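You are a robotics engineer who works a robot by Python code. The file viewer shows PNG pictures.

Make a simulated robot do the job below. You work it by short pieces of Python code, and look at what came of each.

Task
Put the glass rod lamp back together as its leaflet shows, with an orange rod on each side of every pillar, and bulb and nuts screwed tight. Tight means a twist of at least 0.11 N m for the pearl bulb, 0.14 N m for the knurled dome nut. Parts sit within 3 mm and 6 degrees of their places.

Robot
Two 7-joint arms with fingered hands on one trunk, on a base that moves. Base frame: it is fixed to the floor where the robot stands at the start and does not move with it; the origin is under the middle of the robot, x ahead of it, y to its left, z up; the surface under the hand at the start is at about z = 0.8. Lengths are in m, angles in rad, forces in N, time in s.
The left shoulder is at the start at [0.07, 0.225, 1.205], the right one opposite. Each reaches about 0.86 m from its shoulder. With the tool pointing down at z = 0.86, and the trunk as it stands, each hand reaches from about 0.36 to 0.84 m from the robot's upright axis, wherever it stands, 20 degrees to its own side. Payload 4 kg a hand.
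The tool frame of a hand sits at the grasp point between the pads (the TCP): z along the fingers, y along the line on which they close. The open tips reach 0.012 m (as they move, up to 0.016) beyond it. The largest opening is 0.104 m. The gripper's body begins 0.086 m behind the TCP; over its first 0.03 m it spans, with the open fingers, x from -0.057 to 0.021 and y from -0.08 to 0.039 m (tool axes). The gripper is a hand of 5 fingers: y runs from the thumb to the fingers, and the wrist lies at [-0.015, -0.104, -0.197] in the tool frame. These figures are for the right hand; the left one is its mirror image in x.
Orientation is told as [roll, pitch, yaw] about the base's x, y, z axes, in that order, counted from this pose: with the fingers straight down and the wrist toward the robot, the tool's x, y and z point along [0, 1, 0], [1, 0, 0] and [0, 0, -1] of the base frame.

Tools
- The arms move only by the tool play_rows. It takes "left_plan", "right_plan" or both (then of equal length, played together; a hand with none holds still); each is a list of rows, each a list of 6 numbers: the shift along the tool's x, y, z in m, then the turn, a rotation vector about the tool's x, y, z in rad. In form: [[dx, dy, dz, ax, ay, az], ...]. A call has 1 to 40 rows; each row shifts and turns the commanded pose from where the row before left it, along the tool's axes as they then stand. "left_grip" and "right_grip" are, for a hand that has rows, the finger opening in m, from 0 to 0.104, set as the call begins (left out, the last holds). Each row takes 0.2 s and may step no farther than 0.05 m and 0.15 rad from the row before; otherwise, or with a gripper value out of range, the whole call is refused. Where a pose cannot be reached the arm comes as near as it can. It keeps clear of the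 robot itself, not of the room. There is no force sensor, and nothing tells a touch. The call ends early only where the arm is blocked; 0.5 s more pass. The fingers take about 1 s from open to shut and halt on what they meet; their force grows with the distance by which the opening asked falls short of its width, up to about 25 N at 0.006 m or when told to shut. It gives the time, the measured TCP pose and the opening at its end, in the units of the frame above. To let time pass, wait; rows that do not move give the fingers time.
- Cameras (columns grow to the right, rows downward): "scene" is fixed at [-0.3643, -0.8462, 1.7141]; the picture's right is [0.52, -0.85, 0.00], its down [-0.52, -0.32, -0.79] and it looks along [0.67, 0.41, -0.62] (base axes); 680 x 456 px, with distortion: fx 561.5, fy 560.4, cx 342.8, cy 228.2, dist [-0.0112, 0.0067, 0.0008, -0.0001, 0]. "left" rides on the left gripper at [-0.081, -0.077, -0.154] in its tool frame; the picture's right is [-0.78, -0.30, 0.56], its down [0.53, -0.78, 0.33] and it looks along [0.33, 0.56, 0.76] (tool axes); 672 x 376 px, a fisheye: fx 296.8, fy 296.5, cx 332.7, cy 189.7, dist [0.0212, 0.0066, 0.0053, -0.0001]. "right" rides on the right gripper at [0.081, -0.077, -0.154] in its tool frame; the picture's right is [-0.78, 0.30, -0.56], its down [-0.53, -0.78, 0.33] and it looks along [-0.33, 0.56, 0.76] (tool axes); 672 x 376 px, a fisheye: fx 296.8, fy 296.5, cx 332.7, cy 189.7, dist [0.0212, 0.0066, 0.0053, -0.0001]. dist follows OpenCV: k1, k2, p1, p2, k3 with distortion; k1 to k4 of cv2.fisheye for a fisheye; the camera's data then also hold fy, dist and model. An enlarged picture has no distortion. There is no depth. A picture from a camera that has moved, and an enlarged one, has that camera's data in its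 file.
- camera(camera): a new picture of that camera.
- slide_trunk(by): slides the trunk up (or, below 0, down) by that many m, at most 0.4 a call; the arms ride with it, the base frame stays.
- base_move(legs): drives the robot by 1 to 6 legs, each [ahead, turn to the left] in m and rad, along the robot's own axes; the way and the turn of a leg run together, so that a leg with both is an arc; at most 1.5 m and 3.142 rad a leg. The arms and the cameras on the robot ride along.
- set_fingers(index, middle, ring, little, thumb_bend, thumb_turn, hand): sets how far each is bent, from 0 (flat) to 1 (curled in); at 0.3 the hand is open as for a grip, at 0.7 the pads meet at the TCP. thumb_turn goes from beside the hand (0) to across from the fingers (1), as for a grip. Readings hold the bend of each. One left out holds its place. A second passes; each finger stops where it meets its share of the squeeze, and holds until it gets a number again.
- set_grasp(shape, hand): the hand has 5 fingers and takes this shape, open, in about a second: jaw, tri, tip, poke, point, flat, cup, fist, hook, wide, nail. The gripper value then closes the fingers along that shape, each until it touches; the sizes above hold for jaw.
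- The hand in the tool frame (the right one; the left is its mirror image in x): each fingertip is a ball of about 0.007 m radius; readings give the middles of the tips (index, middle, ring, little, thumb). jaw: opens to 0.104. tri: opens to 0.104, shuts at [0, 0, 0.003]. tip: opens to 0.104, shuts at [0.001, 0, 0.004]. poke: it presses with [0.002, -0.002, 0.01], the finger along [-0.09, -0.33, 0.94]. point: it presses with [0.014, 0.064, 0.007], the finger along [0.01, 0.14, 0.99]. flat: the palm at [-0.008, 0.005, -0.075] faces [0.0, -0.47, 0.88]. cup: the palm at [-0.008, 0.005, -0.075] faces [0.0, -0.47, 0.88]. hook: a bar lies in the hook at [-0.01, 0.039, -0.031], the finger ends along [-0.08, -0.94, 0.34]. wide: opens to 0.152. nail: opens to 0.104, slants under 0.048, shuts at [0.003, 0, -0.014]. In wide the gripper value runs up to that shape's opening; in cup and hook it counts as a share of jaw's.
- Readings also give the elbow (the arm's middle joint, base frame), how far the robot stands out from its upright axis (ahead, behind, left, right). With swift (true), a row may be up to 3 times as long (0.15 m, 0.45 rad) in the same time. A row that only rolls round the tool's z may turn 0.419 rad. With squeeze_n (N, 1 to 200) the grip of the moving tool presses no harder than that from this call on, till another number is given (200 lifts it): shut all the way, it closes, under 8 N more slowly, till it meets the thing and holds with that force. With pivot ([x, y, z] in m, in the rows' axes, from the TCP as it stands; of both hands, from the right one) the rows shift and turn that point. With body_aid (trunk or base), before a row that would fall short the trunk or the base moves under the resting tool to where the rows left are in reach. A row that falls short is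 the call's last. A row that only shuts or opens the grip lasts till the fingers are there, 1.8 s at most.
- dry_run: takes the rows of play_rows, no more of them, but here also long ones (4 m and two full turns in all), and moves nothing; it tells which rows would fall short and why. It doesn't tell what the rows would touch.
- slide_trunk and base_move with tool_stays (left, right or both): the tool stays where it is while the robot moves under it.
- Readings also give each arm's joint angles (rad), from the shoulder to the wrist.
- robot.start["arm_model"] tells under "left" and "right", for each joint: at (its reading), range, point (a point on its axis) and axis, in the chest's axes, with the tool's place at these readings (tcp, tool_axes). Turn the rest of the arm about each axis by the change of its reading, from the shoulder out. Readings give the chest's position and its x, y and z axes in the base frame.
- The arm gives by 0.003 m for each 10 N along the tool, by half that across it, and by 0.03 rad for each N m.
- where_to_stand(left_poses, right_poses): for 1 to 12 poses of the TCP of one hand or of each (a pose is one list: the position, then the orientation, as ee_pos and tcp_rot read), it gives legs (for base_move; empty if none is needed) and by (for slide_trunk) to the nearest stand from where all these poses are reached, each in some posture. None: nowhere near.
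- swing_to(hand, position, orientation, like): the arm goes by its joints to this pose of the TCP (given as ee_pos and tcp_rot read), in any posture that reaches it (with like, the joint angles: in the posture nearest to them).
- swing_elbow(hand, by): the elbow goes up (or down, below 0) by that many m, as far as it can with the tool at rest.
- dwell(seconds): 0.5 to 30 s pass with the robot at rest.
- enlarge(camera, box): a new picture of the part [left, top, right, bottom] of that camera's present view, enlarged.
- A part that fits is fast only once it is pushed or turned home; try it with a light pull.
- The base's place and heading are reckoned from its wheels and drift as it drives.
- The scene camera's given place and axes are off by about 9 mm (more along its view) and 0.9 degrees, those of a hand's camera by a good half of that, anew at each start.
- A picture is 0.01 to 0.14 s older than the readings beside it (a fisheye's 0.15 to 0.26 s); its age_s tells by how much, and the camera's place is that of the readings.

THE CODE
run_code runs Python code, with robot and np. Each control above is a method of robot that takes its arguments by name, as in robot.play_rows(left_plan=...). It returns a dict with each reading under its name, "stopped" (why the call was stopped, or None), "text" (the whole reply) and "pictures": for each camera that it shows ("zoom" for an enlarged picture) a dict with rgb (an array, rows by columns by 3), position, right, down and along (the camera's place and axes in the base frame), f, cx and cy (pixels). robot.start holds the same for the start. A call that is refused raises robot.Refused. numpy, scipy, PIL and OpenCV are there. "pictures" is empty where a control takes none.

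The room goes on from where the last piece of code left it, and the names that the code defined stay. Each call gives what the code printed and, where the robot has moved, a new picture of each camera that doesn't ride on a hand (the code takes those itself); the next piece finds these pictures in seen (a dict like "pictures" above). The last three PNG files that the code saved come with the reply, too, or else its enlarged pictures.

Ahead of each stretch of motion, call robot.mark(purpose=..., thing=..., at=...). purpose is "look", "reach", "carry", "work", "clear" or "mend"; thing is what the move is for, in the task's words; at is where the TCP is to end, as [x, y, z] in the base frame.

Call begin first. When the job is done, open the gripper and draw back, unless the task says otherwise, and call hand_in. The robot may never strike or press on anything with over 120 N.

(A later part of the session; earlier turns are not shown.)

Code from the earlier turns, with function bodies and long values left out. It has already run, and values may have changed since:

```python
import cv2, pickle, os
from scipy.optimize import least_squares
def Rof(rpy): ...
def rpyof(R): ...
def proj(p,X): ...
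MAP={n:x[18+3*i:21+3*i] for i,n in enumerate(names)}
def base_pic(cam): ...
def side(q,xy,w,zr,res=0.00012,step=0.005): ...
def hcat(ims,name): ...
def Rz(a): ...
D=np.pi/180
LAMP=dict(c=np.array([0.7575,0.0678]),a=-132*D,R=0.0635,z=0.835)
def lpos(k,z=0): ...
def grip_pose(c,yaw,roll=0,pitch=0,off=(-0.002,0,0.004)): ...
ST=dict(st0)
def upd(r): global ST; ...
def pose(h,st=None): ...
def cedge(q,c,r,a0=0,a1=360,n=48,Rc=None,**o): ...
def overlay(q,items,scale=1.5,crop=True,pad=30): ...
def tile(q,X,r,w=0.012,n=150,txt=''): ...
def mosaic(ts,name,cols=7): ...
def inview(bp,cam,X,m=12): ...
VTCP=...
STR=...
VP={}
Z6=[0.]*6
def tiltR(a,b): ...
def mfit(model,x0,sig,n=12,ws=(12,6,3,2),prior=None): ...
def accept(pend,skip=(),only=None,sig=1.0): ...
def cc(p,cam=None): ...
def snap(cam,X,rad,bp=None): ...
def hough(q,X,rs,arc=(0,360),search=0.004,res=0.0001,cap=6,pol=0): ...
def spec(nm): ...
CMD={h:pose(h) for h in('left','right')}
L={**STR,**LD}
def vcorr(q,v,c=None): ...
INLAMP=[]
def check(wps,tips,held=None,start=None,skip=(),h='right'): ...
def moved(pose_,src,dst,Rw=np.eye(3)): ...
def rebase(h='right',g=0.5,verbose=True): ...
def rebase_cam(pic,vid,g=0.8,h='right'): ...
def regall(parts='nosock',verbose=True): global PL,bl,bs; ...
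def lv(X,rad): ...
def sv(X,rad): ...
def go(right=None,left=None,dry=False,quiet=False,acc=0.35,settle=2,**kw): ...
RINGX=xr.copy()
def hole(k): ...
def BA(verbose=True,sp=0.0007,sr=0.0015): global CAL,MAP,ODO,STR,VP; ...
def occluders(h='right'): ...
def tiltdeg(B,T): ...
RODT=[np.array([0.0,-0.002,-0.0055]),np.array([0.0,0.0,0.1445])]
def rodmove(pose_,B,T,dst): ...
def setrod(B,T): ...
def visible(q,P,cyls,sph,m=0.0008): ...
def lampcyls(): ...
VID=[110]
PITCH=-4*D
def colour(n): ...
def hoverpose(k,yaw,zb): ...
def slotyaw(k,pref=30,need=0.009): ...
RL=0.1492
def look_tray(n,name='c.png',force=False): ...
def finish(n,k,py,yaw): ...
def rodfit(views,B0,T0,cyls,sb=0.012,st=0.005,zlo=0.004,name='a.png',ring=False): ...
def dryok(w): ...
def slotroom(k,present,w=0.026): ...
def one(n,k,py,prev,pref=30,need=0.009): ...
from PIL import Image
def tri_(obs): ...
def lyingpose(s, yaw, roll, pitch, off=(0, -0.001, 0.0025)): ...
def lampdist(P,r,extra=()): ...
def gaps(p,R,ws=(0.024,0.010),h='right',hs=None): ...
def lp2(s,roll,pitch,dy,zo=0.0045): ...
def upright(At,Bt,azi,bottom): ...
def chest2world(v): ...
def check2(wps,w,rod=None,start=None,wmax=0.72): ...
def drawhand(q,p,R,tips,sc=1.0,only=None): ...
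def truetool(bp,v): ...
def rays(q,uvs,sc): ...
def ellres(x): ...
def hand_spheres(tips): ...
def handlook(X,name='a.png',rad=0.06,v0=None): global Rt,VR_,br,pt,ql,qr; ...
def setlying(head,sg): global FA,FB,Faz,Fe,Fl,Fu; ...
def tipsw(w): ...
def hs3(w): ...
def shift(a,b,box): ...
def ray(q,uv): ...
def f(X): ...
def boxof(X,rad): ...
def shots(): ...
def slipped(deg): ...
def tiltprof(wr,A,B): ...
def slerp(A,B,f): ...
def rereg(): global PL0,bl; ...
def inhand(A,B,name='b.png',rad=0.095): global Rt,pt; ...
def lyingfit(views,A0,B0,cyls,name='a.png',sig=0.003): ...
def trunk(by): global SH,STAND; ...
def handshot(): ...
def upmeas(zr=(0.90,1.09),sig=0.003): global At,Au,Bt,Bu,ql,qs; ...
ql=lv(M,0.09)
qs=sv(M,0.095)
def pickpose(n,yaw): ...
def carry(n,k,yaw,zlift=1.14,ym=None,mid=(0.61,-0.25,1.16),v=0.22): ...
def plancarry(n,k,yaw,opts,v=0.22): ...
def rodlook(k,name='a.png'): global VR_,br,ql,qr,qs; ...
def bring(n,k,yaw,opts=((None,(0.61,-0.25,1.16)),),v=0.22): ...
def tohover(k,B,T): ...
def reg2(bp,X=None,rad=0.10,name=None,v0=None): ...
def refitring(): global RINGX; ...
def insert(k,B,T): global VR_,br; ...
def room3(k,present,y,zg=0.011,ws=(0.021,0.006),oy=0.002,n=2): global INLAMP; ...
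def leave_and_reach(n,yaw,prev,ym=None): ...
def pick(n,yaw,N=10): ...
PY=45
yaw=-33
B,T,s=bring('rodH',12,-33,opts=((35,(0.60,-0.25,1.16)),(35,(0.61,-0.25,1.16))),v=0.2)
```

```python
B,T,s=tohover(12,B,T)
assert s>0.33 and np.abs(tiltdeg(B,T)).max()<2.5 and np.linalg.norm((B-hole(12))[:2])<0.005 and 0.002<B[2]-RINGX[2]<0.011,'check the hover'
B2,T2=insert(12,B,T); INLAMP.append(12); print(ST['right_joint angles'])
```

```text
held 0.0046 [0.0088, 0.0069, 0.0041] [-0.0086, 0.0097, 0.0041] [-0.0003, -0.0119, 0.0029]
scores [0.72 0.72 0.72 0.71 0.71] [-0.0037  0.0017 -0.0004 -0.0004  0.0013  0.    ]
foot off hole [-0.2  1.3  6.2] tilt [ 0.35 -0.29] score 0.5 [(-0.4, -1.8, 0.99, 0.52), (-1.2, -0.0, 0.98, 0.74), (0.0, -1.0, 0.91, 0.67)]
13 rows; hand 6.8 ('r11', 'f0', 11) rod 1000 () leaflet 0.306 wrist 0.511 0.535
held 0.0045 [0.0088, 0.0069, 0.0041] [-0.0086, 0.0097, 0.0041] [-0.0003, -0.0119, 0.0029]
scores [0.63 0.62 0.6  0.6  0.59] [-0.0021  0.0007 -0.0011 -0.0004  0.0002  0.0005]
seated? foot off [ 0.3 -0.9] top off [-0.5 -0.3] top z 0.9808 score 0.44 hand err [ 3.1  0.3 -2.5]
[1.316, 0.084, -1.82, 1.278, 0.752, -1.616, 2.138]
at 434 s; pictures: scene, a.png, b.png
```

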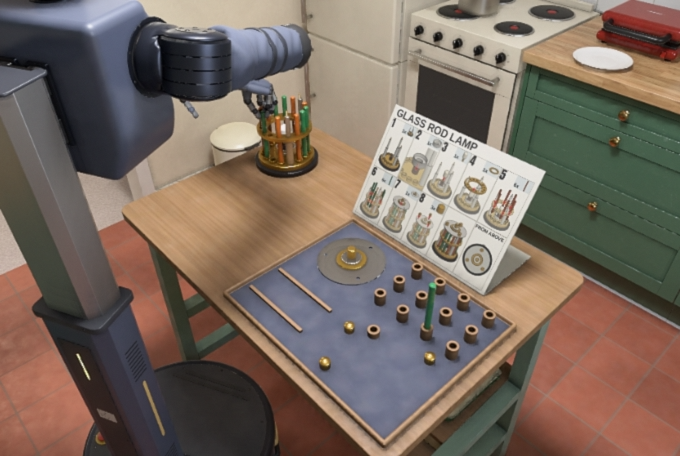

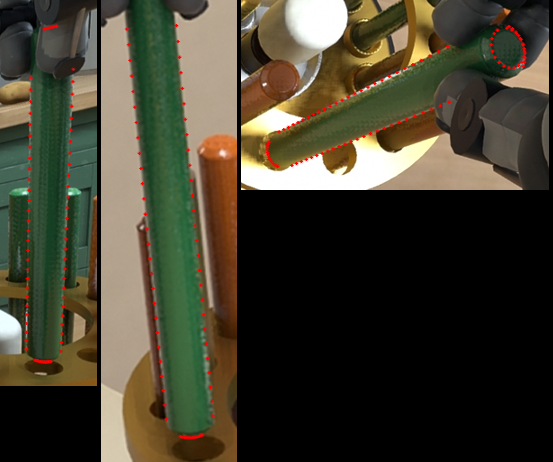

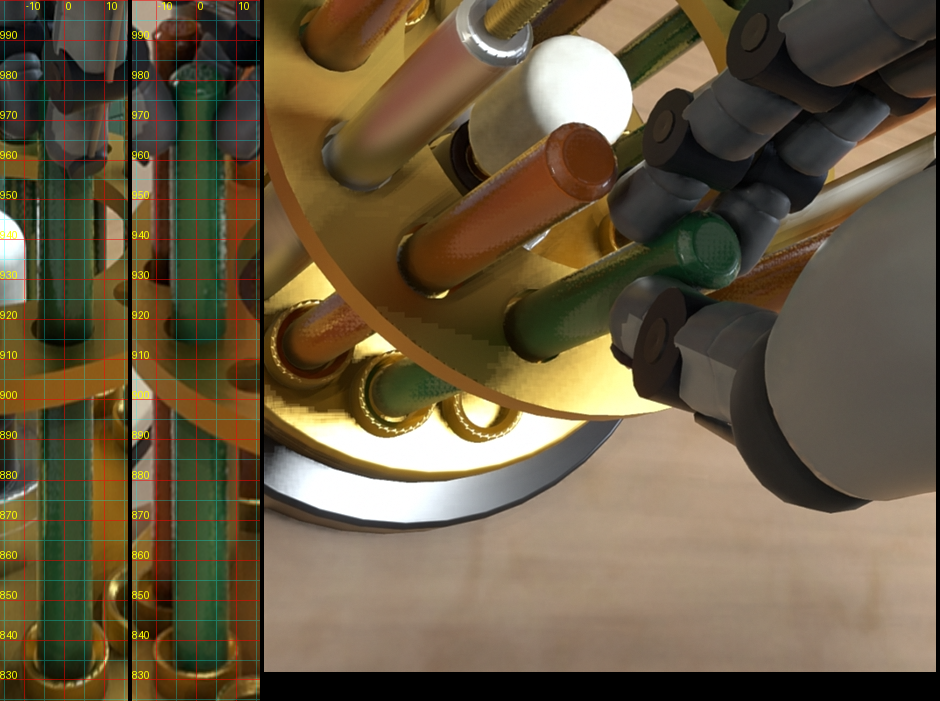

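```python
PY=45; leave_and_reach('rodG',PY,'green rod',ym=45); look_tray('rodG'); pick('rodG',PY); print(ST['right_joint angles'],ST['right_elbow'])
yaw=0
for mid in [(0.57,-0.25,1.16),(0.61,-0.25,1.16)]:
    o=[]
    for ym in [5,15,25,35,45]:
        wr=carry('rodG',13,yaw,ym=ym,mid=mid); w2=wr+[(wr[-1][0]-[0,0,0.168],wr[-1][1],0.2)]
        o.append((ym,int(dryok(wr)),int(dryok(w2))))
    print(mid,o)
```

```text
25 rows; wrist 0.308 0.531 clear mm 10.6 f0 row 0 leaflet 0.137 other hand 0.132
right: 27 rows, at [ 0.3618 -0.5838  0.9787] [-0.1 -4.1 45. ] err mm [ 0.7 -1.6  1. ] fk [1.2 0.7 0.7] mrad [-0.6 -2.2 -0.5] w 0.0223 q [ 1.83  2.35 -2.11  1.38  2.22 -1.22 -1.75] t 440.9
seen [('rodG', [-1.0, 0.0]), ('lidh1', [-0.9, -0.4]), ('lidh2', [-0.8, -0.3]), ('lidh3', [-0.9, -0.3]), ('knob', [-0.8, -0.2])]
true-cmd [ 0.4 -1.1  0.9] [ 3.  -0.2 -3.1]
grip 0.0052 [0.009, 0.0059, 0.0031] [-0.0087, 0.0099, 0.004] [0.0018, -0.0123, 0.0028]
Traceback (most recent call last):
  File "code193", line 1, in <module>
    PY=45; leave_and_reach('rodG',PY,'green rod',ym=45); look_tray('rodG'); pick('rodG',PY); print(ST['right_joint angles'],ST['right_elbow'])
                                                                            ~~~~^^^^^^^^^^^
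  File "code185", line 19, in pick
    assert 0.017<(f[0][1]+f[1][1])/2-f[4][1]<0.0235 and abs(f[0][1]-f[1][1])<0.004,'check the grip'
           ^^^^^^^^^^^^^^^^^^^^^^^^^^^^^^^^^^^^^^^^^^^^^^^^^^^^^^^^^^^^^^^^^^^^^^^
AssertionError: check the grip
at 443 s; pictures: scene, c.png, b.png
```

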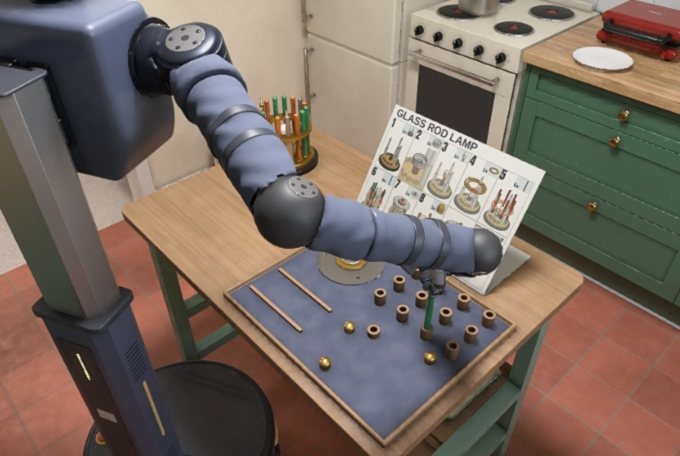

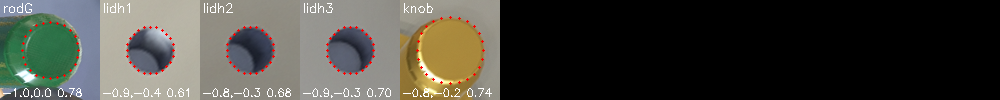

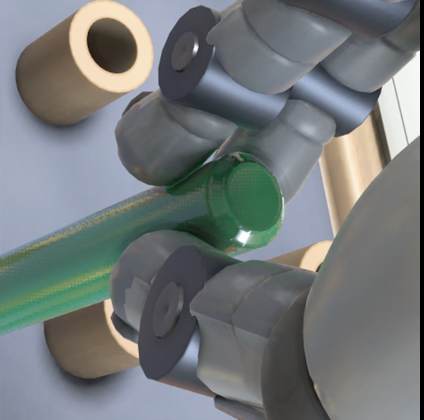

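```python
RODT[0]=RODT[0]+[-0.0015,0,0]; RODT[1]=RODT[1]+[-0.0015,0,0]
B,T,s=bring('rodG',13,0,opts=((35,(0.60,-0.25,1.16)),(40,(0.61,-0.25,1.16))),v=0.2)
```

```text
carry via 35 (0.6, -0.25, 1.16) 34
29 rows; wrist 0.29 0.526 clear mm 23.7 held row 28 leaflet 0.142 other hand 0.198
right: 31 rows, at [0.6998 0.0786 1.1337] [-0.3 -3.8 -0.1] err mm [-0.4  2.6 -5. ] fk [ 0.9  4.6 -4.5] mrad [-6.   2.8 -2.4] w 0.006 q [ 1.33  0.4  -1.36  1.76  0.66 -1.66  1.44] t 449.8
held 0.006 [0.0074, 0.0049, 0.0035] [-0.0085, 0.0093, 0.0039] [0.0006, -0.0121, 0.0033]
scores [0.59 0.59 0.58 0.58 0.57] [-0.0006  0.0013 -0.0013  0.      0.0002 -0.0003]
foot off hole [ 0.7  1.2 76.8] tilt [-0.18  0.42] score 0.43 [(-2.8, -1.2, 0.98, 0.55), (0.0, -2.6, 0.32, 0.28), (-1.4, -1.2, 0.87, 0.63)]
at 450 s; pictures: scene, a.png
```

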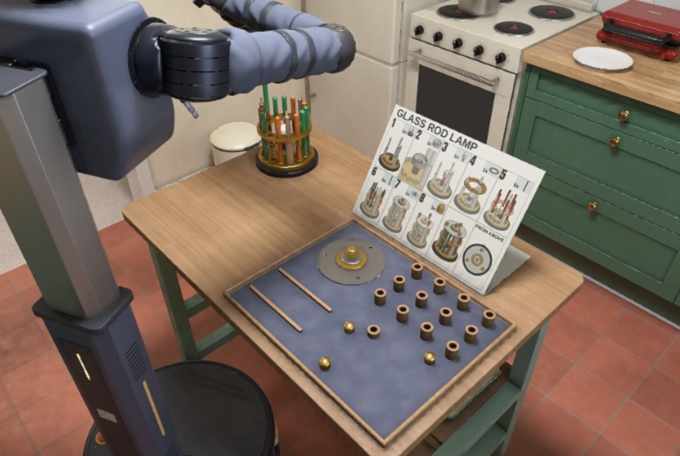

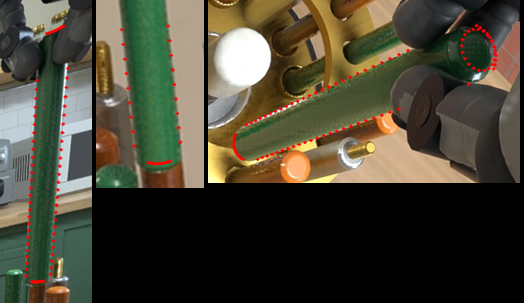

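```python
rebase(g=0.9); B,T,s=rodlook(13,name='c.png')
c0=CMD['right']; setrod(B,T); print(RODT)
B,T,s=tohover(13,B,T); hcat([side(q,hole(13),0.02,(0.905,0.965),0.00015) for q in(ql,qs)],'b.png')
```

```text
rebase [ 0.3  3.6 -4.8] [-5.1  1.9 -1.4]
scores [0.59 0.59 0.59 0.59 0.58] [-0.0006  0.0013 -0.0013  0.0002  0.0002 -0.0003]
foot off hole [ 0.7  1.2 74.1] tilt [-0.02  0.18] score 0.5 [(-0.8, 0.6, 0.98, 0.51), (2.0, -0.2, 0.35, 0.29), (0.4, 1.2, 0.86, 0.66)]
[array([-0.0031,  0.0006, -0.0074]), array([-0.0029, -0.0095,  0.1415])]
held 0.006 [0.0074, 0.0049, 0.0035] [-0.0085, 0.0093, 0.0039] [0.0006, -0.0121, 0.0033]
scores [0.58 0.56 0.55 0.54 0.53] [-0.0004  0.     -0.0013  0.0031 -0.0001 -0.0002]
foot off hole [-0.6 -0.1  8.4] tilt [-0.32  0.44] score 0.48 [(1.2, -1.0, 0.97, 0.44), (-0.8, -0.0, 0.7, 0.56), (0.2, 2.4, 0.86, 0.52)]
at 452 s; pictures: scene, c.png, a.png, b.png
```

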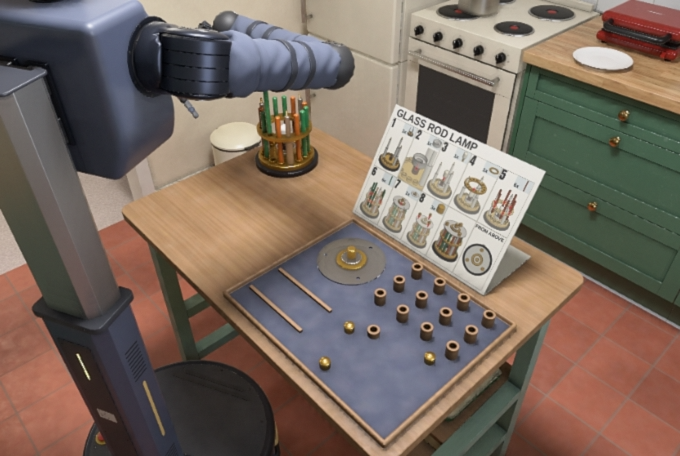

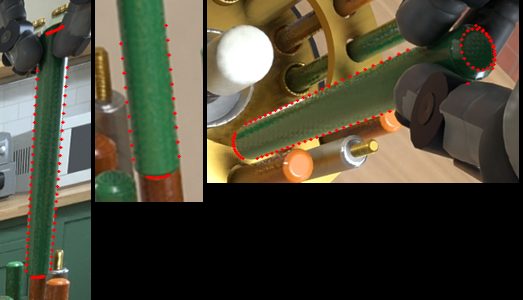

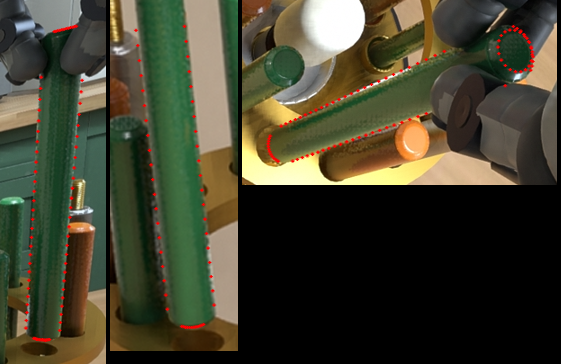

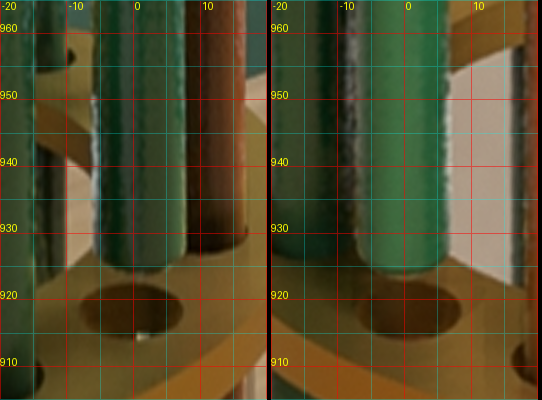

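```python
c0=CMD['right']; f=np.array(ST['right_fingertips']); hsn=lambda w:hand_spheres(f)
w4=rodmove(c0,B,T,np.r_[lpos(13)[:2],0.9806-RL]); sc=[]
for dy in range(-12,5,2):
    w=moved(w4,lpos(13),lpos(13),Rz(dy*D)); g=gaps(*w,ws=(0,),hs=hsn); g2=gaps(*w,ws=(0.02,)); sc.append((min(g[0][0],g2[0][0]),dy)); print(dy,g[:2],g2[0])
dy=max(sc)[1]
_rm=rodmove
def rodmove(pose_,B,T,dst): return moved(_rm(pose_,B,T,dst),np.array(dst),np.array(dst),Rz(dy*D))
try: B2,T2=insert(13,B,T)
finally: rodmove=_rm
INLAMP.append(13)
```

```text
-12 [(4.2, 'r12', 'f0'), (4.2, 'r14', 'f1')] (5.4, 'r14', 'f1')
-10 [(3.9, 'r12', 'f0'), (4.5, 'r14', 'f1')] (6.1, 'r14', 'f1')
-8 [(3.6, 'r12', 'f0'), (4.9, 'r14', 'f1')] (6.7, 'r14', 'f1')
-6 [(3.3, 'r12', 'f0'), (5.3, 'r14', 'f1')] (7.4, 'r14', 'f1')
-4 [(3.0, 'r12', 'f0'), (5.8, 'r14', 'f1')] (7.3, 'r12', 'f0')
-2 [(2.8, 'r12', 'f0'), (6.2, 'r14', 'f1')] (6.6, 'r12', 'f0')
0 [(2.5, 'r12', 'f0'), (6.6, 'r14', 'f1')] (5.9, 'r12', 'f0')
2 [(2.2, 'r12', 'f0'), (7.0, 'r14', 'f1')] (5.1, 'r12', 'f0')
4 [(1.6, 'r12', 'f0'), (7.5, 'r14', 'f1')] (4.4, 'r12', 'f0')
15 rows; hand 3.7 ('r14', 'f1', 14) rod 1000 () leaflet 0.28 wrist 0.449 0.489
held 0.006 [0.0074, 0.0049, 0.0035] [-0.0085, 0.0093, 0.0039] [0.0006, -0.0121, 0.0033]
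scores [0.7  0.69 0.69 0.69 0.68] [ 0.0009 -0.0001 -0.001   0.0001 -0.     -0.0014]
seated? foot off [0.6 0. ] top off [ 0.9 -1.7] top z 0.9803 score 0.41 hand err [ 0.7 -1.9 -0.1]
at 455 s; pictures: scene, b.png
```

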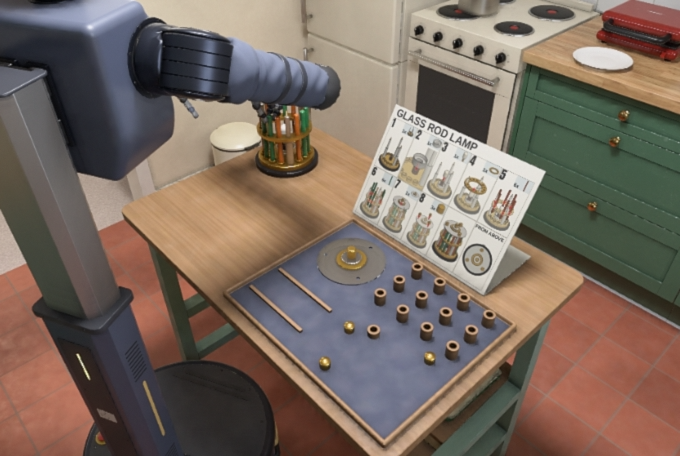

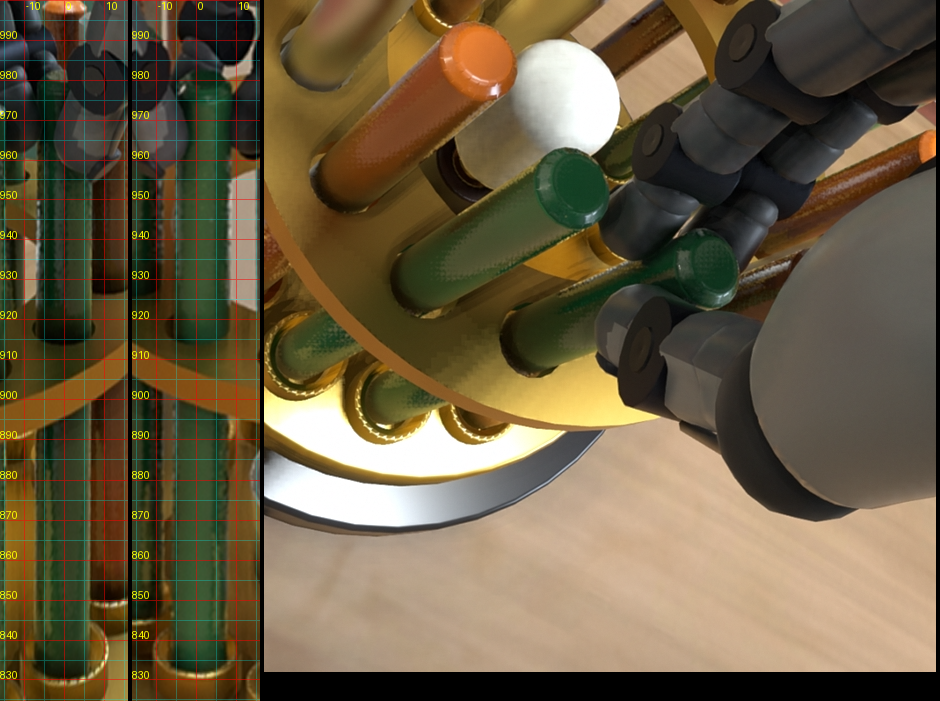

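```python
z=robot.enlarge(camera='scene',box=[350,170,510,295])['pictures']['zoom']['rgb']; Image.fromarray(cv2.resize(z,None,fx=1.6,fy=1.6,interpolation=cv2.INTER_CUBIC)).save('a.png')
z=robot.enlarge(camera='scene',box=[300,225,410,300])['pictures']['zoom']['rgb']; Image.fromarray(z).save('b.png')
print(STR); print({k:np.round(v,4).tolist() for k,v in MAP.items() if not k.startswith('rod')})
```

```text
{'lx': np.float64(0.7639078364309004), 'ly': np.float64(0.07168600890035598), 'la': np.float64(-2.3194882073027943), 'R': np.float64(0.06405615648055699), 'zs': np.float64(0.838843187258406), 'zsh': np.float64(0.9105959325454283), 'ztop': np.float64(0.9818764860048292), 'rx': np.float64(0.2989867272440823), 'ry': np.float64(-0.2798118776677658), 'ra': np.float64(0.5741513499385229), 'rz': np.float64(0.8232418094386662), 'dx': np.float64(0.47726627119373805), 'dy': np.float64(-0.33206809752796396), 'da': np.float64(1.8306038087142933), 'dz': np.float64(0.8111078001466202), 'zrod': np.float64(0.9572146015142883), 'znut': np.float64(0.8281220226787627)}
{'Lbl': [0.645, -0.2332, 0.8039], 'Lc1': [0.6869, -0.3367, 0.9266], 'Lc2': [0.6663, -0.4131, 0.9283], 'Ltl': [0.7877, -0.2709, 1.0676], 'P0sh': [0.7203, 0.0248, 0.9106], 'P0top': [0.7203, 0.0248, 0.9819], 'P2sh': [0.7451, 0.1329, 0.9106], 'bulb': [0.3088, -0.4881, 0.8884], 'k1': [1.6106, -0.7302, 0.7992], 'k2': [1.6119, -0.7305, 0.6943], 'k3': [1.6169, -0.7304, 0.4063], 'knob': [0.4771, -0.332, 0.8468], 'lidh1': [0.4608, -0.2702, 0.8111], 'lidh2': [0.5391, -0.3488, 0.8111], 'lidh3': [0.4319, -0.3773, 0.8111], 'nut1': [0.2931, -0.4398, 0.8281], 'nut2': [0.1905, -0.4475, 0.8281], 'nut3': [0.3098, -0.6151, 0.8281], 'ring0': [0.3528, -0.245, 0.8232], 'ring1': [0.3623, -0.2699, 0.8232], 'ring10': [0.242, -0.2506, 0.8232], 'ring11':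 [0.2588, -0.23, 0.8232], 'ring12': [0.2825, -0.2179, 0.8232], 'ring13': [0.3091, -0.2166, 0.8232], 'ring14': [0.334, -0.2262, 0.8232], 'ring2': [0.3608, -0.2965, 0.8232], 'ring3': [0.3487, -0.3202, 0.8232], 'ring4': [0.328, -0.3369, 0.8232], 'ring5': [0.3022, -0.3438, 0.8232], 'ring6': [0.2759, -0.3396, 0.8232], 'ring7': [0.2536, -0.325, 0.8232], 'ring8': [0.2391, -0.3027, 0.8232], 'ring9': [0.235, -0.2763, 0.8232], 's1': [0.7432, 0.0111, 0.8388], 's11': [0.7218, 0.12, 0.8388], 's12': [0.7058, 0.0987, 0.8388], 's13': [0.6999, 0.0727, 0.8388], 's14': [0.705, 0.0466, 0.8388], 's2': [0.7696, 0.0079, 0.8388], 's3': [0.7951, 0.0157, 0.8388], 's4': [0.8151, 0.0332, 0.8388], 's8': [0.7968, 0.1267, 0.8388], 'P1sh': [0.8263, 0.0574, 0.9106], 'P1top': [0.8263, 0.0574, 0.9819], 'P2top': [0.7451, 0.1329, 0.9819], 's6': [0.8268, 0.084, 0.8388], 's7': [0.8163, 0.1085, 0.8388], 's9': [0.7716, 0.1353, 0.8388]}
at 455 s; pictures: a.png, b.png
```

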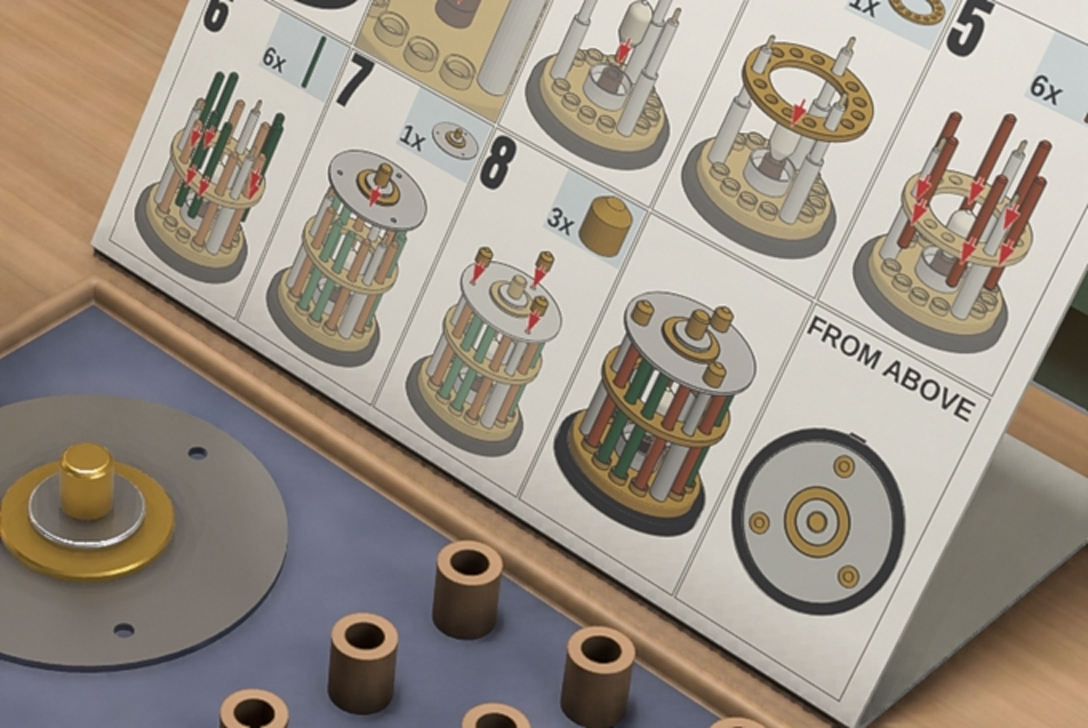

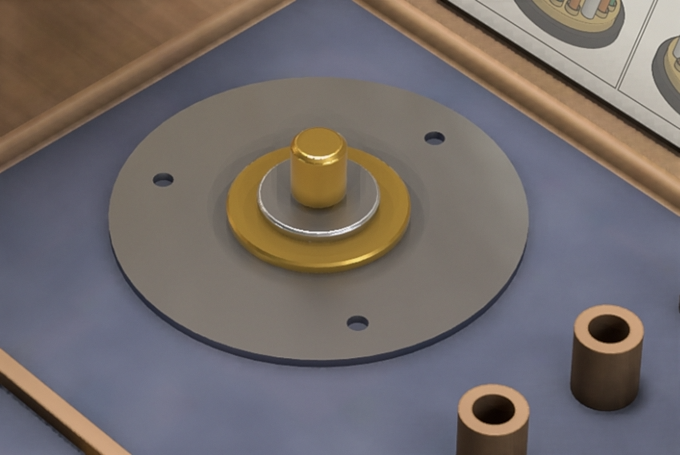

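```python
LY=50; ZK=0.0128
def lidpick(yaw=LY): return grip_pose(np.r_[STR['dx'],STR['dy'],MAP['knob'][2]-ZK],yaw*D,0,-2*D,off=(0,0.0,0.0035))
rebase(g=0.5); p,R=CMD['right']; pk,Rk=lidpick()
wr=[(p+[0,0,0.018],R,0.08,0),(np.r_[p[:2],1.04],R,0.18,0.022),(np.array([0.56,-0.17,1.02]),Rof([0,PITCH,42*D]),0.23,0.15),(pk+[0,0,0.085],Rk,0.23,0.04),(pk+[0,0,0.03],Rk,0.1)]
keep=INLAMP.pop(); print(gaps(p,R,ws=(0.034,))[:3]); check(wr,tipsw(0.034)); INLAMP.append(keep); assert dryok(wr) and dryok(wr+[(pk,Rk,0.1)])
robot.mark(purpose='clear',thing='green rod',at=[float(p[0]),float(p[1]),1.04])
upd(robot.play_rows(right_plan=[Z6],right_grip=0.034))
robot.mark(purpose='reach',thing='lid',at=[float(a) for a in pk])
go(right=wr); print(ST['right_elbow'])
regall(verbose=False); ql=lv(np.r_[LAMP['c'],0.97],0.085); qs=sv(np.r_[LAMP['c'],0.91],0.11)
hcat([ql['rgb'],qs['rgb']],'a.png')
b=base_pic('right'); Image.fromarray(b['rgb']).save('b.png')
```

```text
rebase [ 1.2 -1.8  0.6] [-0.5 -4.5  1.6]
[(8.1, 'P0', 'f2'), (9.1, 'r14', 'f1'), (16.9, 'r12', 'f0')]
18 rows; wrist 0.296 0.484 clear mm 9.1 f1 row 0 leaflet 0.125 other hand 0.177
right: 20 rows, at [ 0.4779 -0.3328  0.8666] [-0.3 -2.1 50.1] err mm [ 0.7 -0.6 -0.9] fk [ 0.5  1.4 -1.5] mrad [-1.6 -5.2  2.2] w 0.0343 q [-0.1   1.58 -1.05  1.85  0.81  0.19  0.17] t 461.8
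[0.3069, -0.5158, 1.3376]
at 462 s; pictures: scene, a.png, b.png
```

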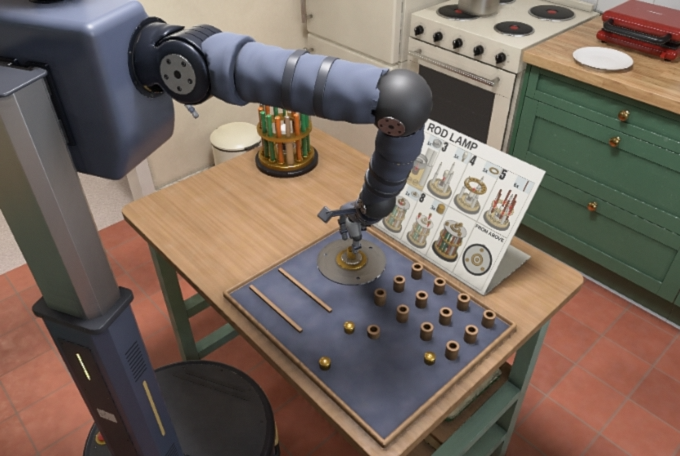

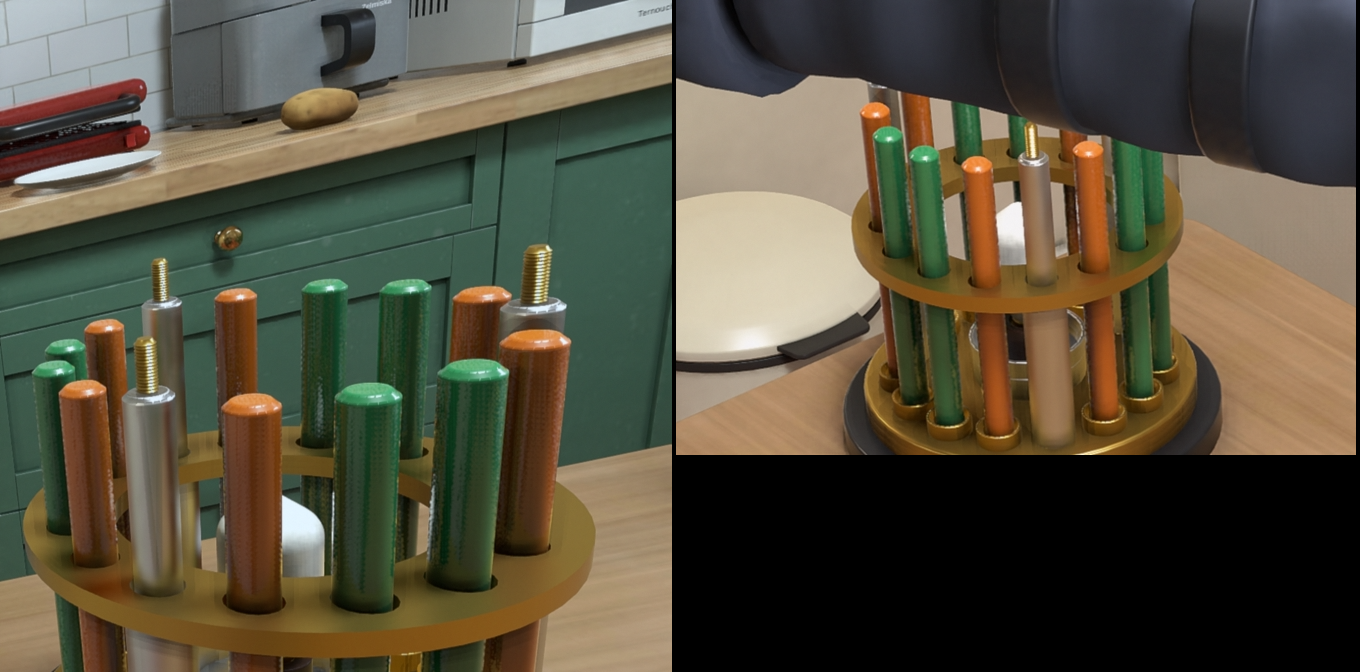

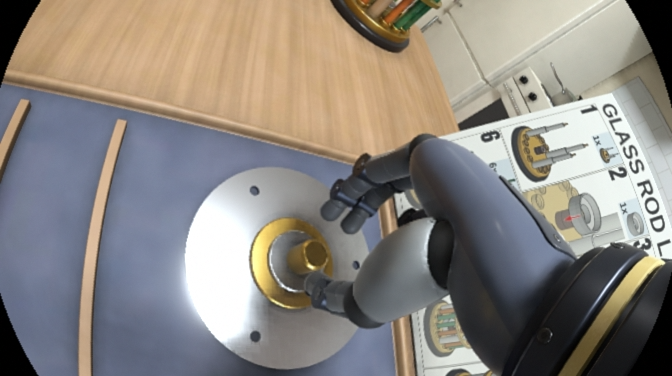

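```python
def look(names,need,name='c.png',search=0.0045):
    b=base_pic('right'); VID[0]+=1; v=VID[0]; VTCP[('right',v)]=pose('right')[0]; q=cc(b,'right'); q['rgb']=b['rgb']; ts=[]; good=[]
    for nm in names:
        X=MAP[nm]
        if not inview(b,'right',X,10): continue
        p=snap('right',X,max(0.02,np.linalg.norm(X-b['position'])*0.1),b); Xf,r,s=hough(cc(p),X,search=search,**spec(nm))
        t=tile(cc(p),Xf,r,w=max(0.009,r*1.5),n=120,txt=nm); cv2.putText(t,f'{(Xf-X)[0]*1000:.1f},{(Xf-X)[1]*1000:.1f} {s:.2f}',(2,116),0,0.36,(255,255,255),1); ts.append(t)
        if s>0.55: good.append(('right',v,p,nm,Xf))
    mosaic(ts,name,10); print('seen',[(g[3],np.round((g[4]-MAP[g[3]])[:2]*1000,1).tolist()) for g in good])
    assert need in [g[3] for g in good],'target not seen'
    accept(good); BA(verbose=False); rebase_cam(b,v,0.9); return b,v
b,v=look(['lidh1','lidh2','lidh3','knob'],'knob'); print(STR['dx'],STR['dy'],STR['da']/D,STR['dz'],MAP['knob'])
ql=lv(np.r_[LAMP['c'],0.98],0.08); ts=[]
for k in sorted(INLAMP):
    t=side(ql,lpos(k),0.009,(0.97,0.99),0.00012); cv2.putText(t,str(k),(110,160),0,0.7,(255,255,255),2); ts.append(t)
mosaic(ts,'a.png',6)
```

```text
seen [('lidh1', [-0.2, -0.7]), ('lidh2', [-0.4, -0.5]), ('lidh3', [-0.2, -0.3]), ('knob', [-0.1, -0.5])]
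true-cmd [ 0.5 -0.2 -0.4] [ 1.5 -2.3  1.2]
0.47730453474032253 -0.33208267881428427 104.88011563550057 0.8110985402021024 [ 0.4771 -0.332   0.8469]
at 462 s; pictures: c.png, a.png
```

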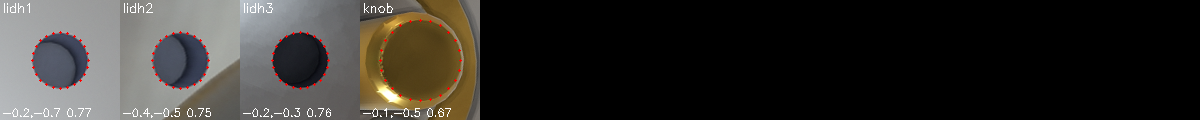

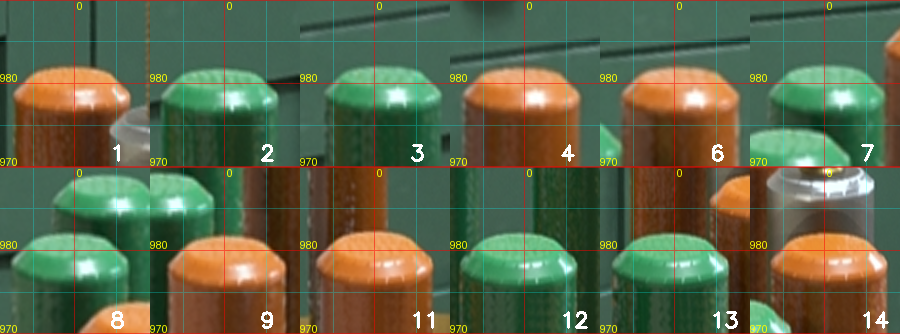

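```python
pk,Rk=lidpick(); w=[(pk,Rk,0.05)]; assert dryok(w); go(right=w,settle=0,quiet=True)
upd(robot.play_rows(right_plan=[Z6,Z6],right_grip=0.0,squeeze_n=22)); f=ST['right_fingertips']; print('grip',ST['right_gripper_width'],f[0],f[1],f[4],ST['right_joint angles'])
BOXL=[170,150,400,376]
def lidshot(): return robot.enlarge(camera='right',box=BOXL)['pictures']['zoom']['rgb']
l0=lidshot()
robot.mark(purpose='carry',thing='lid',at=[float(LAMP['c'][0]),float(LAMP['c'][1]),1.012])
w=[(pk+[0,0,0.03],Rk,0.05)]; assert dryok(w); go(right=w,acc=0.2); f=ST['right_fingertips']; print('grip',ST['right_gripper_width'],f[0],f[1],f[4])
l1=lidshot(); hcat([l0,l1],'a.png')
```

```text
grip 0.0141 [0.0095, 0.0117, 0.0041] [-0.0098, 0.0142, 0.0041] [0.0005, -0.0152, 0.0033] [-0.086, 1.491, -1.061, 1.765, 0.707, 0.185, 0.229]
right: 6 rows, at [ 0.4769 -0.3319  0.8686] [-0.2 -2.1 50.1] err mm [-0.3  0.3  1. ] fk [0.4 1.2 0.3] mrad [-1.  -4.4  1.2] w 0.0118 q [-0.11  1.59 -1.04  1.86  0.82  0.19  0.16] t 465.9
grip 0.0118 [0.0097, 0.0089, 0.0028] [-0.0111, 0.0138, 0.0041] [0.0004, -0.0144, 0.0014]
at 466 s; pictures: scene, a.png
```

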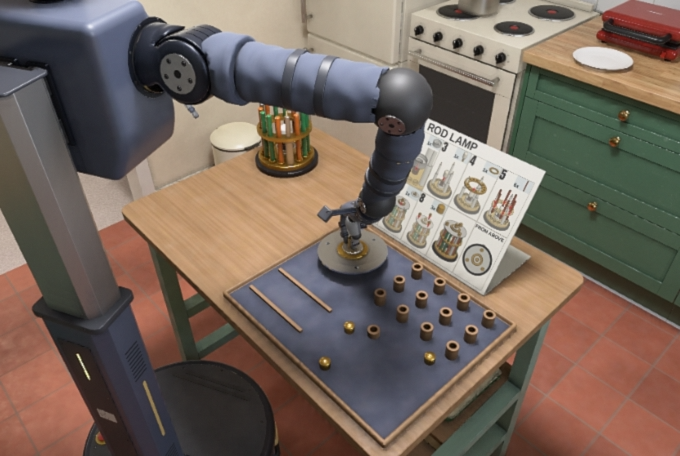

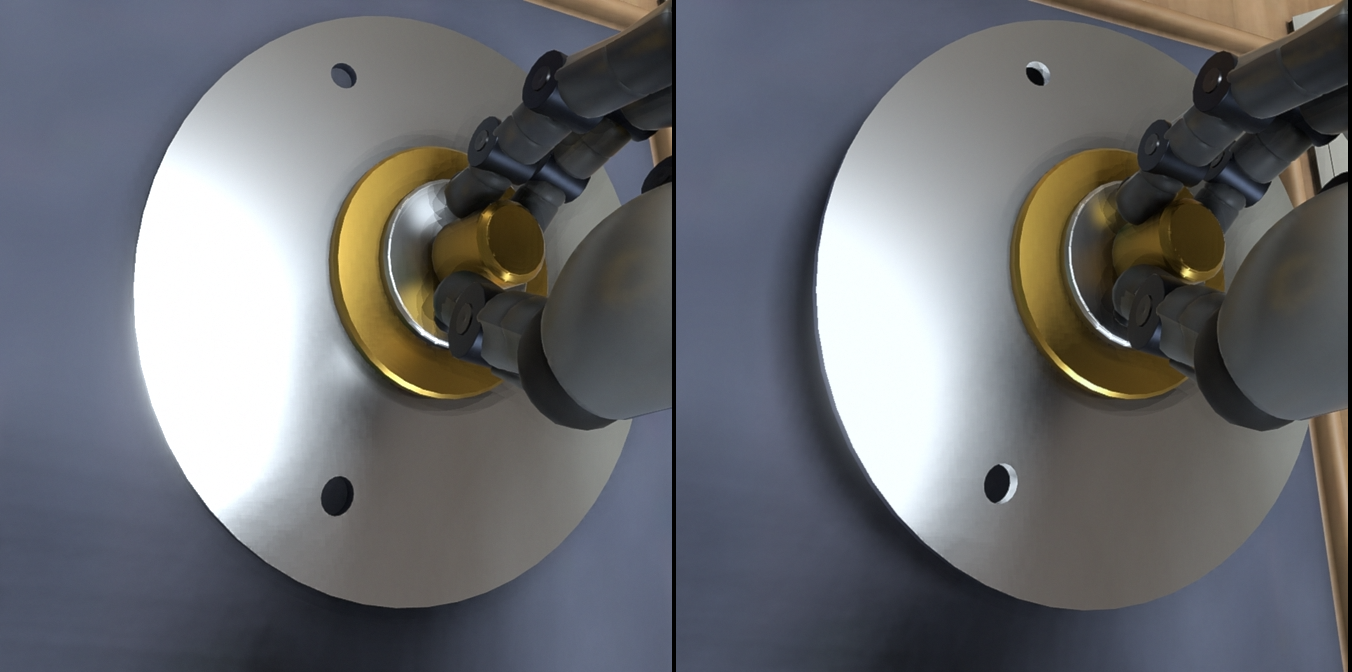

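```python
upd(robot.dwell(seconds=0.7)); f=ST['right_fingertips']; print('grip',ST['right_gripper_width'],f[0],f[1],f[4])
l2=lidshot(); hcat([cv2.addWeighted(l1,0.5,l2,0.5,0),np.clip(np.abs(l1.astype(int)-l2)*4,0,255).astype('uint8')],'b.png')
for nm,box in(('hole1',(335,45,390,100)),('hole3',(295,450,360,515)),('knob',(490,195,555,280))): print(nm,np.round(shift(l1,l2,box),2))
```

```text
grip 0.0114 [0.0097, 0.0089, 0.0028] [-0.0111, 0.0138, 0.0041] [0.0004, -0.0144, 0.0014]
hole1 [-0.88  0.47]
hole3 [1.05 0.7 ]
knob [ 0.16 -0.22]
at 467 s; pictures: scene, b.png
```

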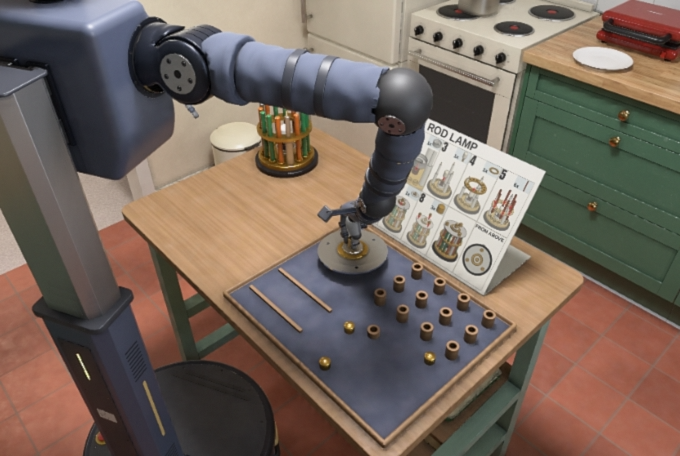

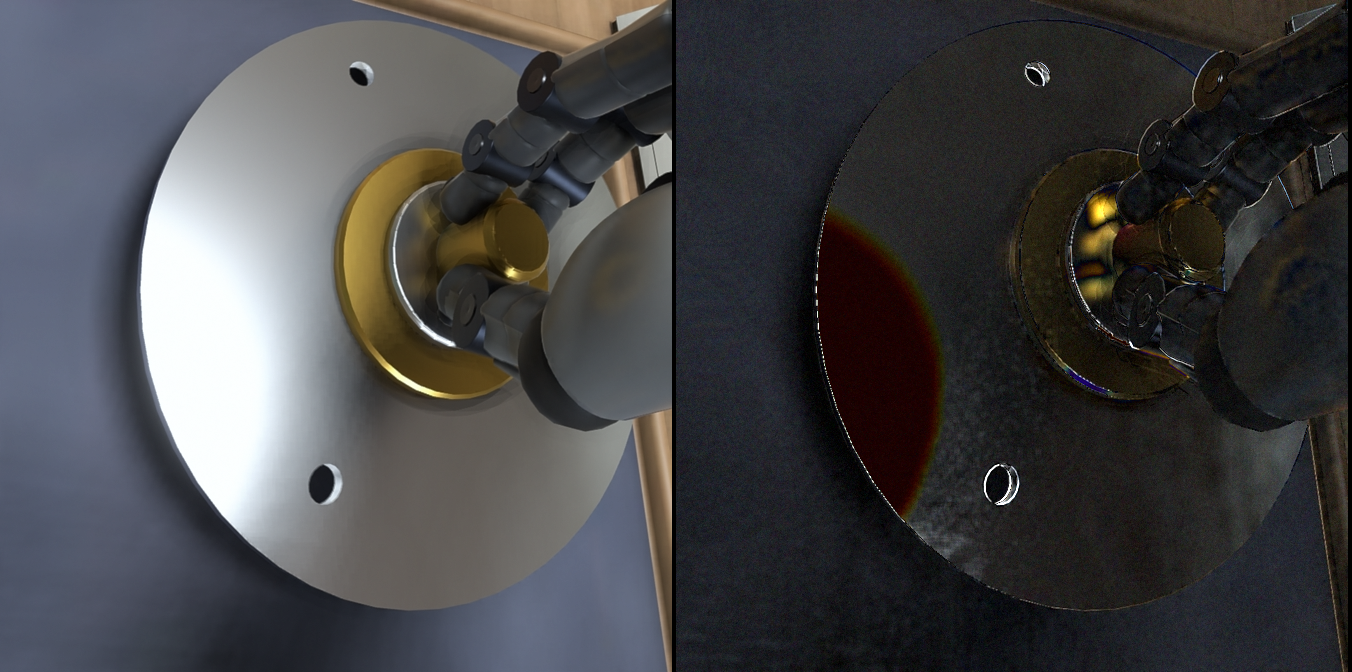

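```python
LR,LT=0.083,0.004
def lidR(x): return tiltR(x[3],x[4])@Rz(x[5])
def lidholes(x): return np.array([x[:3]+lidR(x)@np.array([np.cos(a),np.sin(a),0])*L['R'] for a in np.arange(3)*120*D])
def lidedges(q,x,R=None,T=None):
    R=R or LR; T=T or LT; c=np.array(x[:3]); Rc=lidR(x); e=Rc[:,2]; d=Rc.T@(q['position']-c); a=np.arctan2(d[1],d[0])/D; rho=np.hypot(d[0],d[1]); half=np.degrees(np.arccos(min(R/rho,0.999)))
    o=[cedge(q,c,R,a+half+8,a+352-half,48,Rc=Rc)]
    if half>30: o+=[cedge(q,c-e*T,R,a-half+8,a+half-8,30,Rc=Rc)]
    for h in lidholes(x):
        d=Rc.T@(q['position']-h); b=np.arctan2(d[1],d[0])/D; o+=[cedge(q,h,0.004,b-160,b+160,14,Rc=Rc)]
    return o
def lidfit(views,x0,name='a.png',sig=(.002,.002,.002,.015,.015,.03),free=False,ws=(10,5,2.5)):
    hp,ap=occluders(); hp=hp.copy(); hp[:,3]+=0.002; cy=[(x0[:3],0.037,x0[2]+0.001,x0[2]+0.007),(x0[:3],0.0115,x0[2],x0[2]+0.036)]; sig=np.array(list(sig)+([.001,.001] if free else []))
    x0=np.r_[x0,[LR,LT] if free else []]; sc=np.r_[1,1,1,15,15,15,[1,1] if free else []]; X=lambda y:x0+y*sc
    raw=lambda y:[e for q in views for e in lidedges(q,X(y),*X(y)[6:])]
    n0=len(raw(x0*0)); masks=[visible(q,P,cy,hp if q.get('cam')=='right' else np.r_[hp,ap],0.001)&((proj(q,P)>5)&(proj(q,P)<np.array(q['rgb'].shape[1::-1])-5)).all(1) for q,P,Pn,o in raw(x0*0)]
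    mod=lambda y:[(q,P[m],Pn[m],o) for (q,P,Pn,o),m in zip(raw(y),masks) if m.sum()>=3]
    y=mfit(mod,x0*0,sig/sc/2,8,ws=ws,prior=lambda y:y*sc/sig)
    if name: hcat([overlay(q,mod(y),1.0,pad=25) for q in views if any(m[0] is q for m in mod(y))],name)
    return X(y)
p,R=CMD['right']; x0=np.r_[STR['dx'],STR['dy'],STR['dz']+0.0305,0,0,STR['da']-4*D]; x0[:2]+=(R@[-0.001,0,0])[:2]
br=base_pic('right'); v=VP[('right',VID[0])]; qr=vcorr(cc(snap('right',x0[:3],0.1,br)),v,VTCP[('right',VID[0])]); qs=cc(snap('scene',x0[:3],0.1))
xl=lidfit([qr,qs],x0,free=True); print(xl[:3],xl[3:6]/D,xl[6:])
```

```text
scores [0.65 0.59 0.56 0.55 0.55] [ 0.0017 -0.0008  0.0005 -0.0017  0.0026 -0.0019 -0.0008 -0.    ]
[ 0.4798 -0.3336  0.8421] [-1.4731  2.2356 99.2466] [0.0822 0.004 ]
at 467 s; pictures: a.png
```

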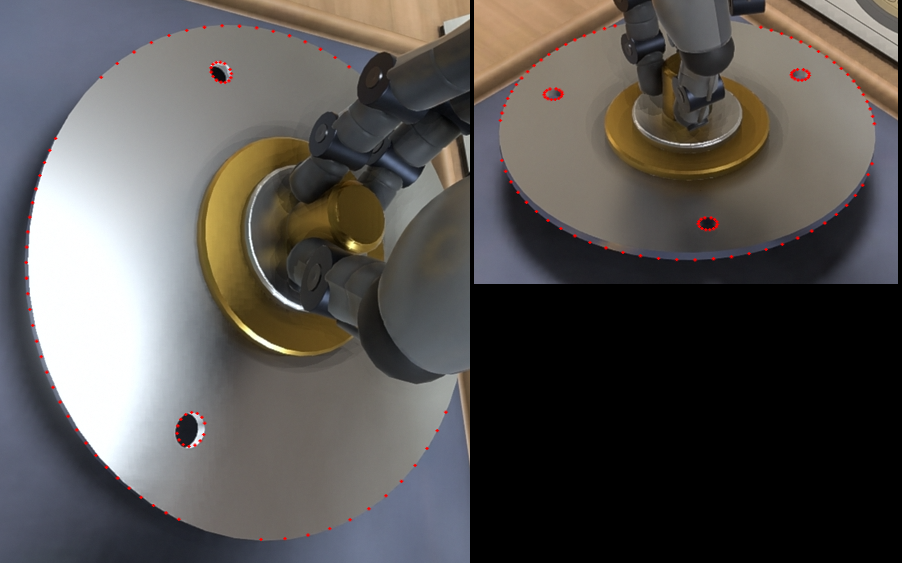

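```python
LR=0.0822; LANG=L['la']+240*D
def lidmove(c0,x,z,ang=LANG,xy=None): return moved(c0,x[:3],np.r_[LAMP['c'] if xy is None else xy,z],Rz(ang)@lidR(x).T)
def lidpred(c0,x,c1):
    M=c1[1]@c0[1].T; c=c1[0]+M@(x[:3]-c0[0]); Rc=M@lidR(x)
    s=least_squares(lambda y:(lidR(np.r_[0,0,0,y])-Rc).ravel(),[0,0,LANG]); return np.r_[c,s.x]
c0=CMD['right']; xl=xl[:6]; hv=lidmove(c0,xl,L['zst']+0.010+LT); Rh=hv[1]
held=np.array([np.r_[c0[1].T@(xl[:3]+lidR(xl)@[np.cos(a)*r,np.sin(a)*r,-0.002]-c0[0]),0.003] for r in(0.04,0.064,0.08) for a in np.linspace(0,6.28,40)])
wr=[(c0[0]+[0.01,0.02,0.12],slerp(c0[1],Rh,0.2),0.15,0.06),(np.array([0.60,-0.15,1.065]),slerp(c0[1],Rh,0.6),0.2,0.1),(hv[0]+[0,0,0.03],Rh,0.2,0.02),(*hv,0.06)]
dw,cl=check(wr,ST['right_fingertips'],held); print(rpyof(Rh)/D); assert dryok(wr) and dryok(wr+[(hv[0]-[0,0,0.028],Rh,0.1)]) and cl>0.008
go(right=wr,acc=0.25); f=ST['right_fingertips']; print('grip',ST['right_gripper_width'],f[0],f[1],f[4],ST['right_elbow'])
x1=lidpred(c0,xl,CMD['right']); l3=lidshot(); print([np.round(shift(l2,l3,box),1) for box in((335,45,390,100),(295,450,360,515))] if False else '')
regall(verbose=True); ql=lv(x1[:3],0.1); qs=sv(x1[:3],0.1); br=base_pic('right')
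hcat([ql['rgb'],qs['rgb']],'a.png'); hcat([l2,l3],'b.png')
```

```text
21 rows; wrist 0.32 0.518 clear mm 9.0 held row 20 leaflet 0.068 other hand 0.126
[-0.7678 -4.5653 57.8605]
right: 24 rows, at [0.7613 0.073  1.0401] [-0.6 -4.5 57.6] err mm [0.1 0.1 2.3] fk [-1.2  0.1  1.2] mrad [ 1.2  3.2 -4.6] w 0.007 q [ 0.86  0.38 -0.76  1.39  0.93 -1.12 -0.18] t 472.9
grip 0.007 [0.008, 0.0052, 0.002] [-0.007, 0.0014, -0.001] [0.0015, -0.0035, -0.0013] [0.4931, -0.2468, 1.1572]

left cam moved [-0.3  0.1  0.9  0.  -0.   0.1]
at 473 s; pictures: scene, a.png, b.png
```

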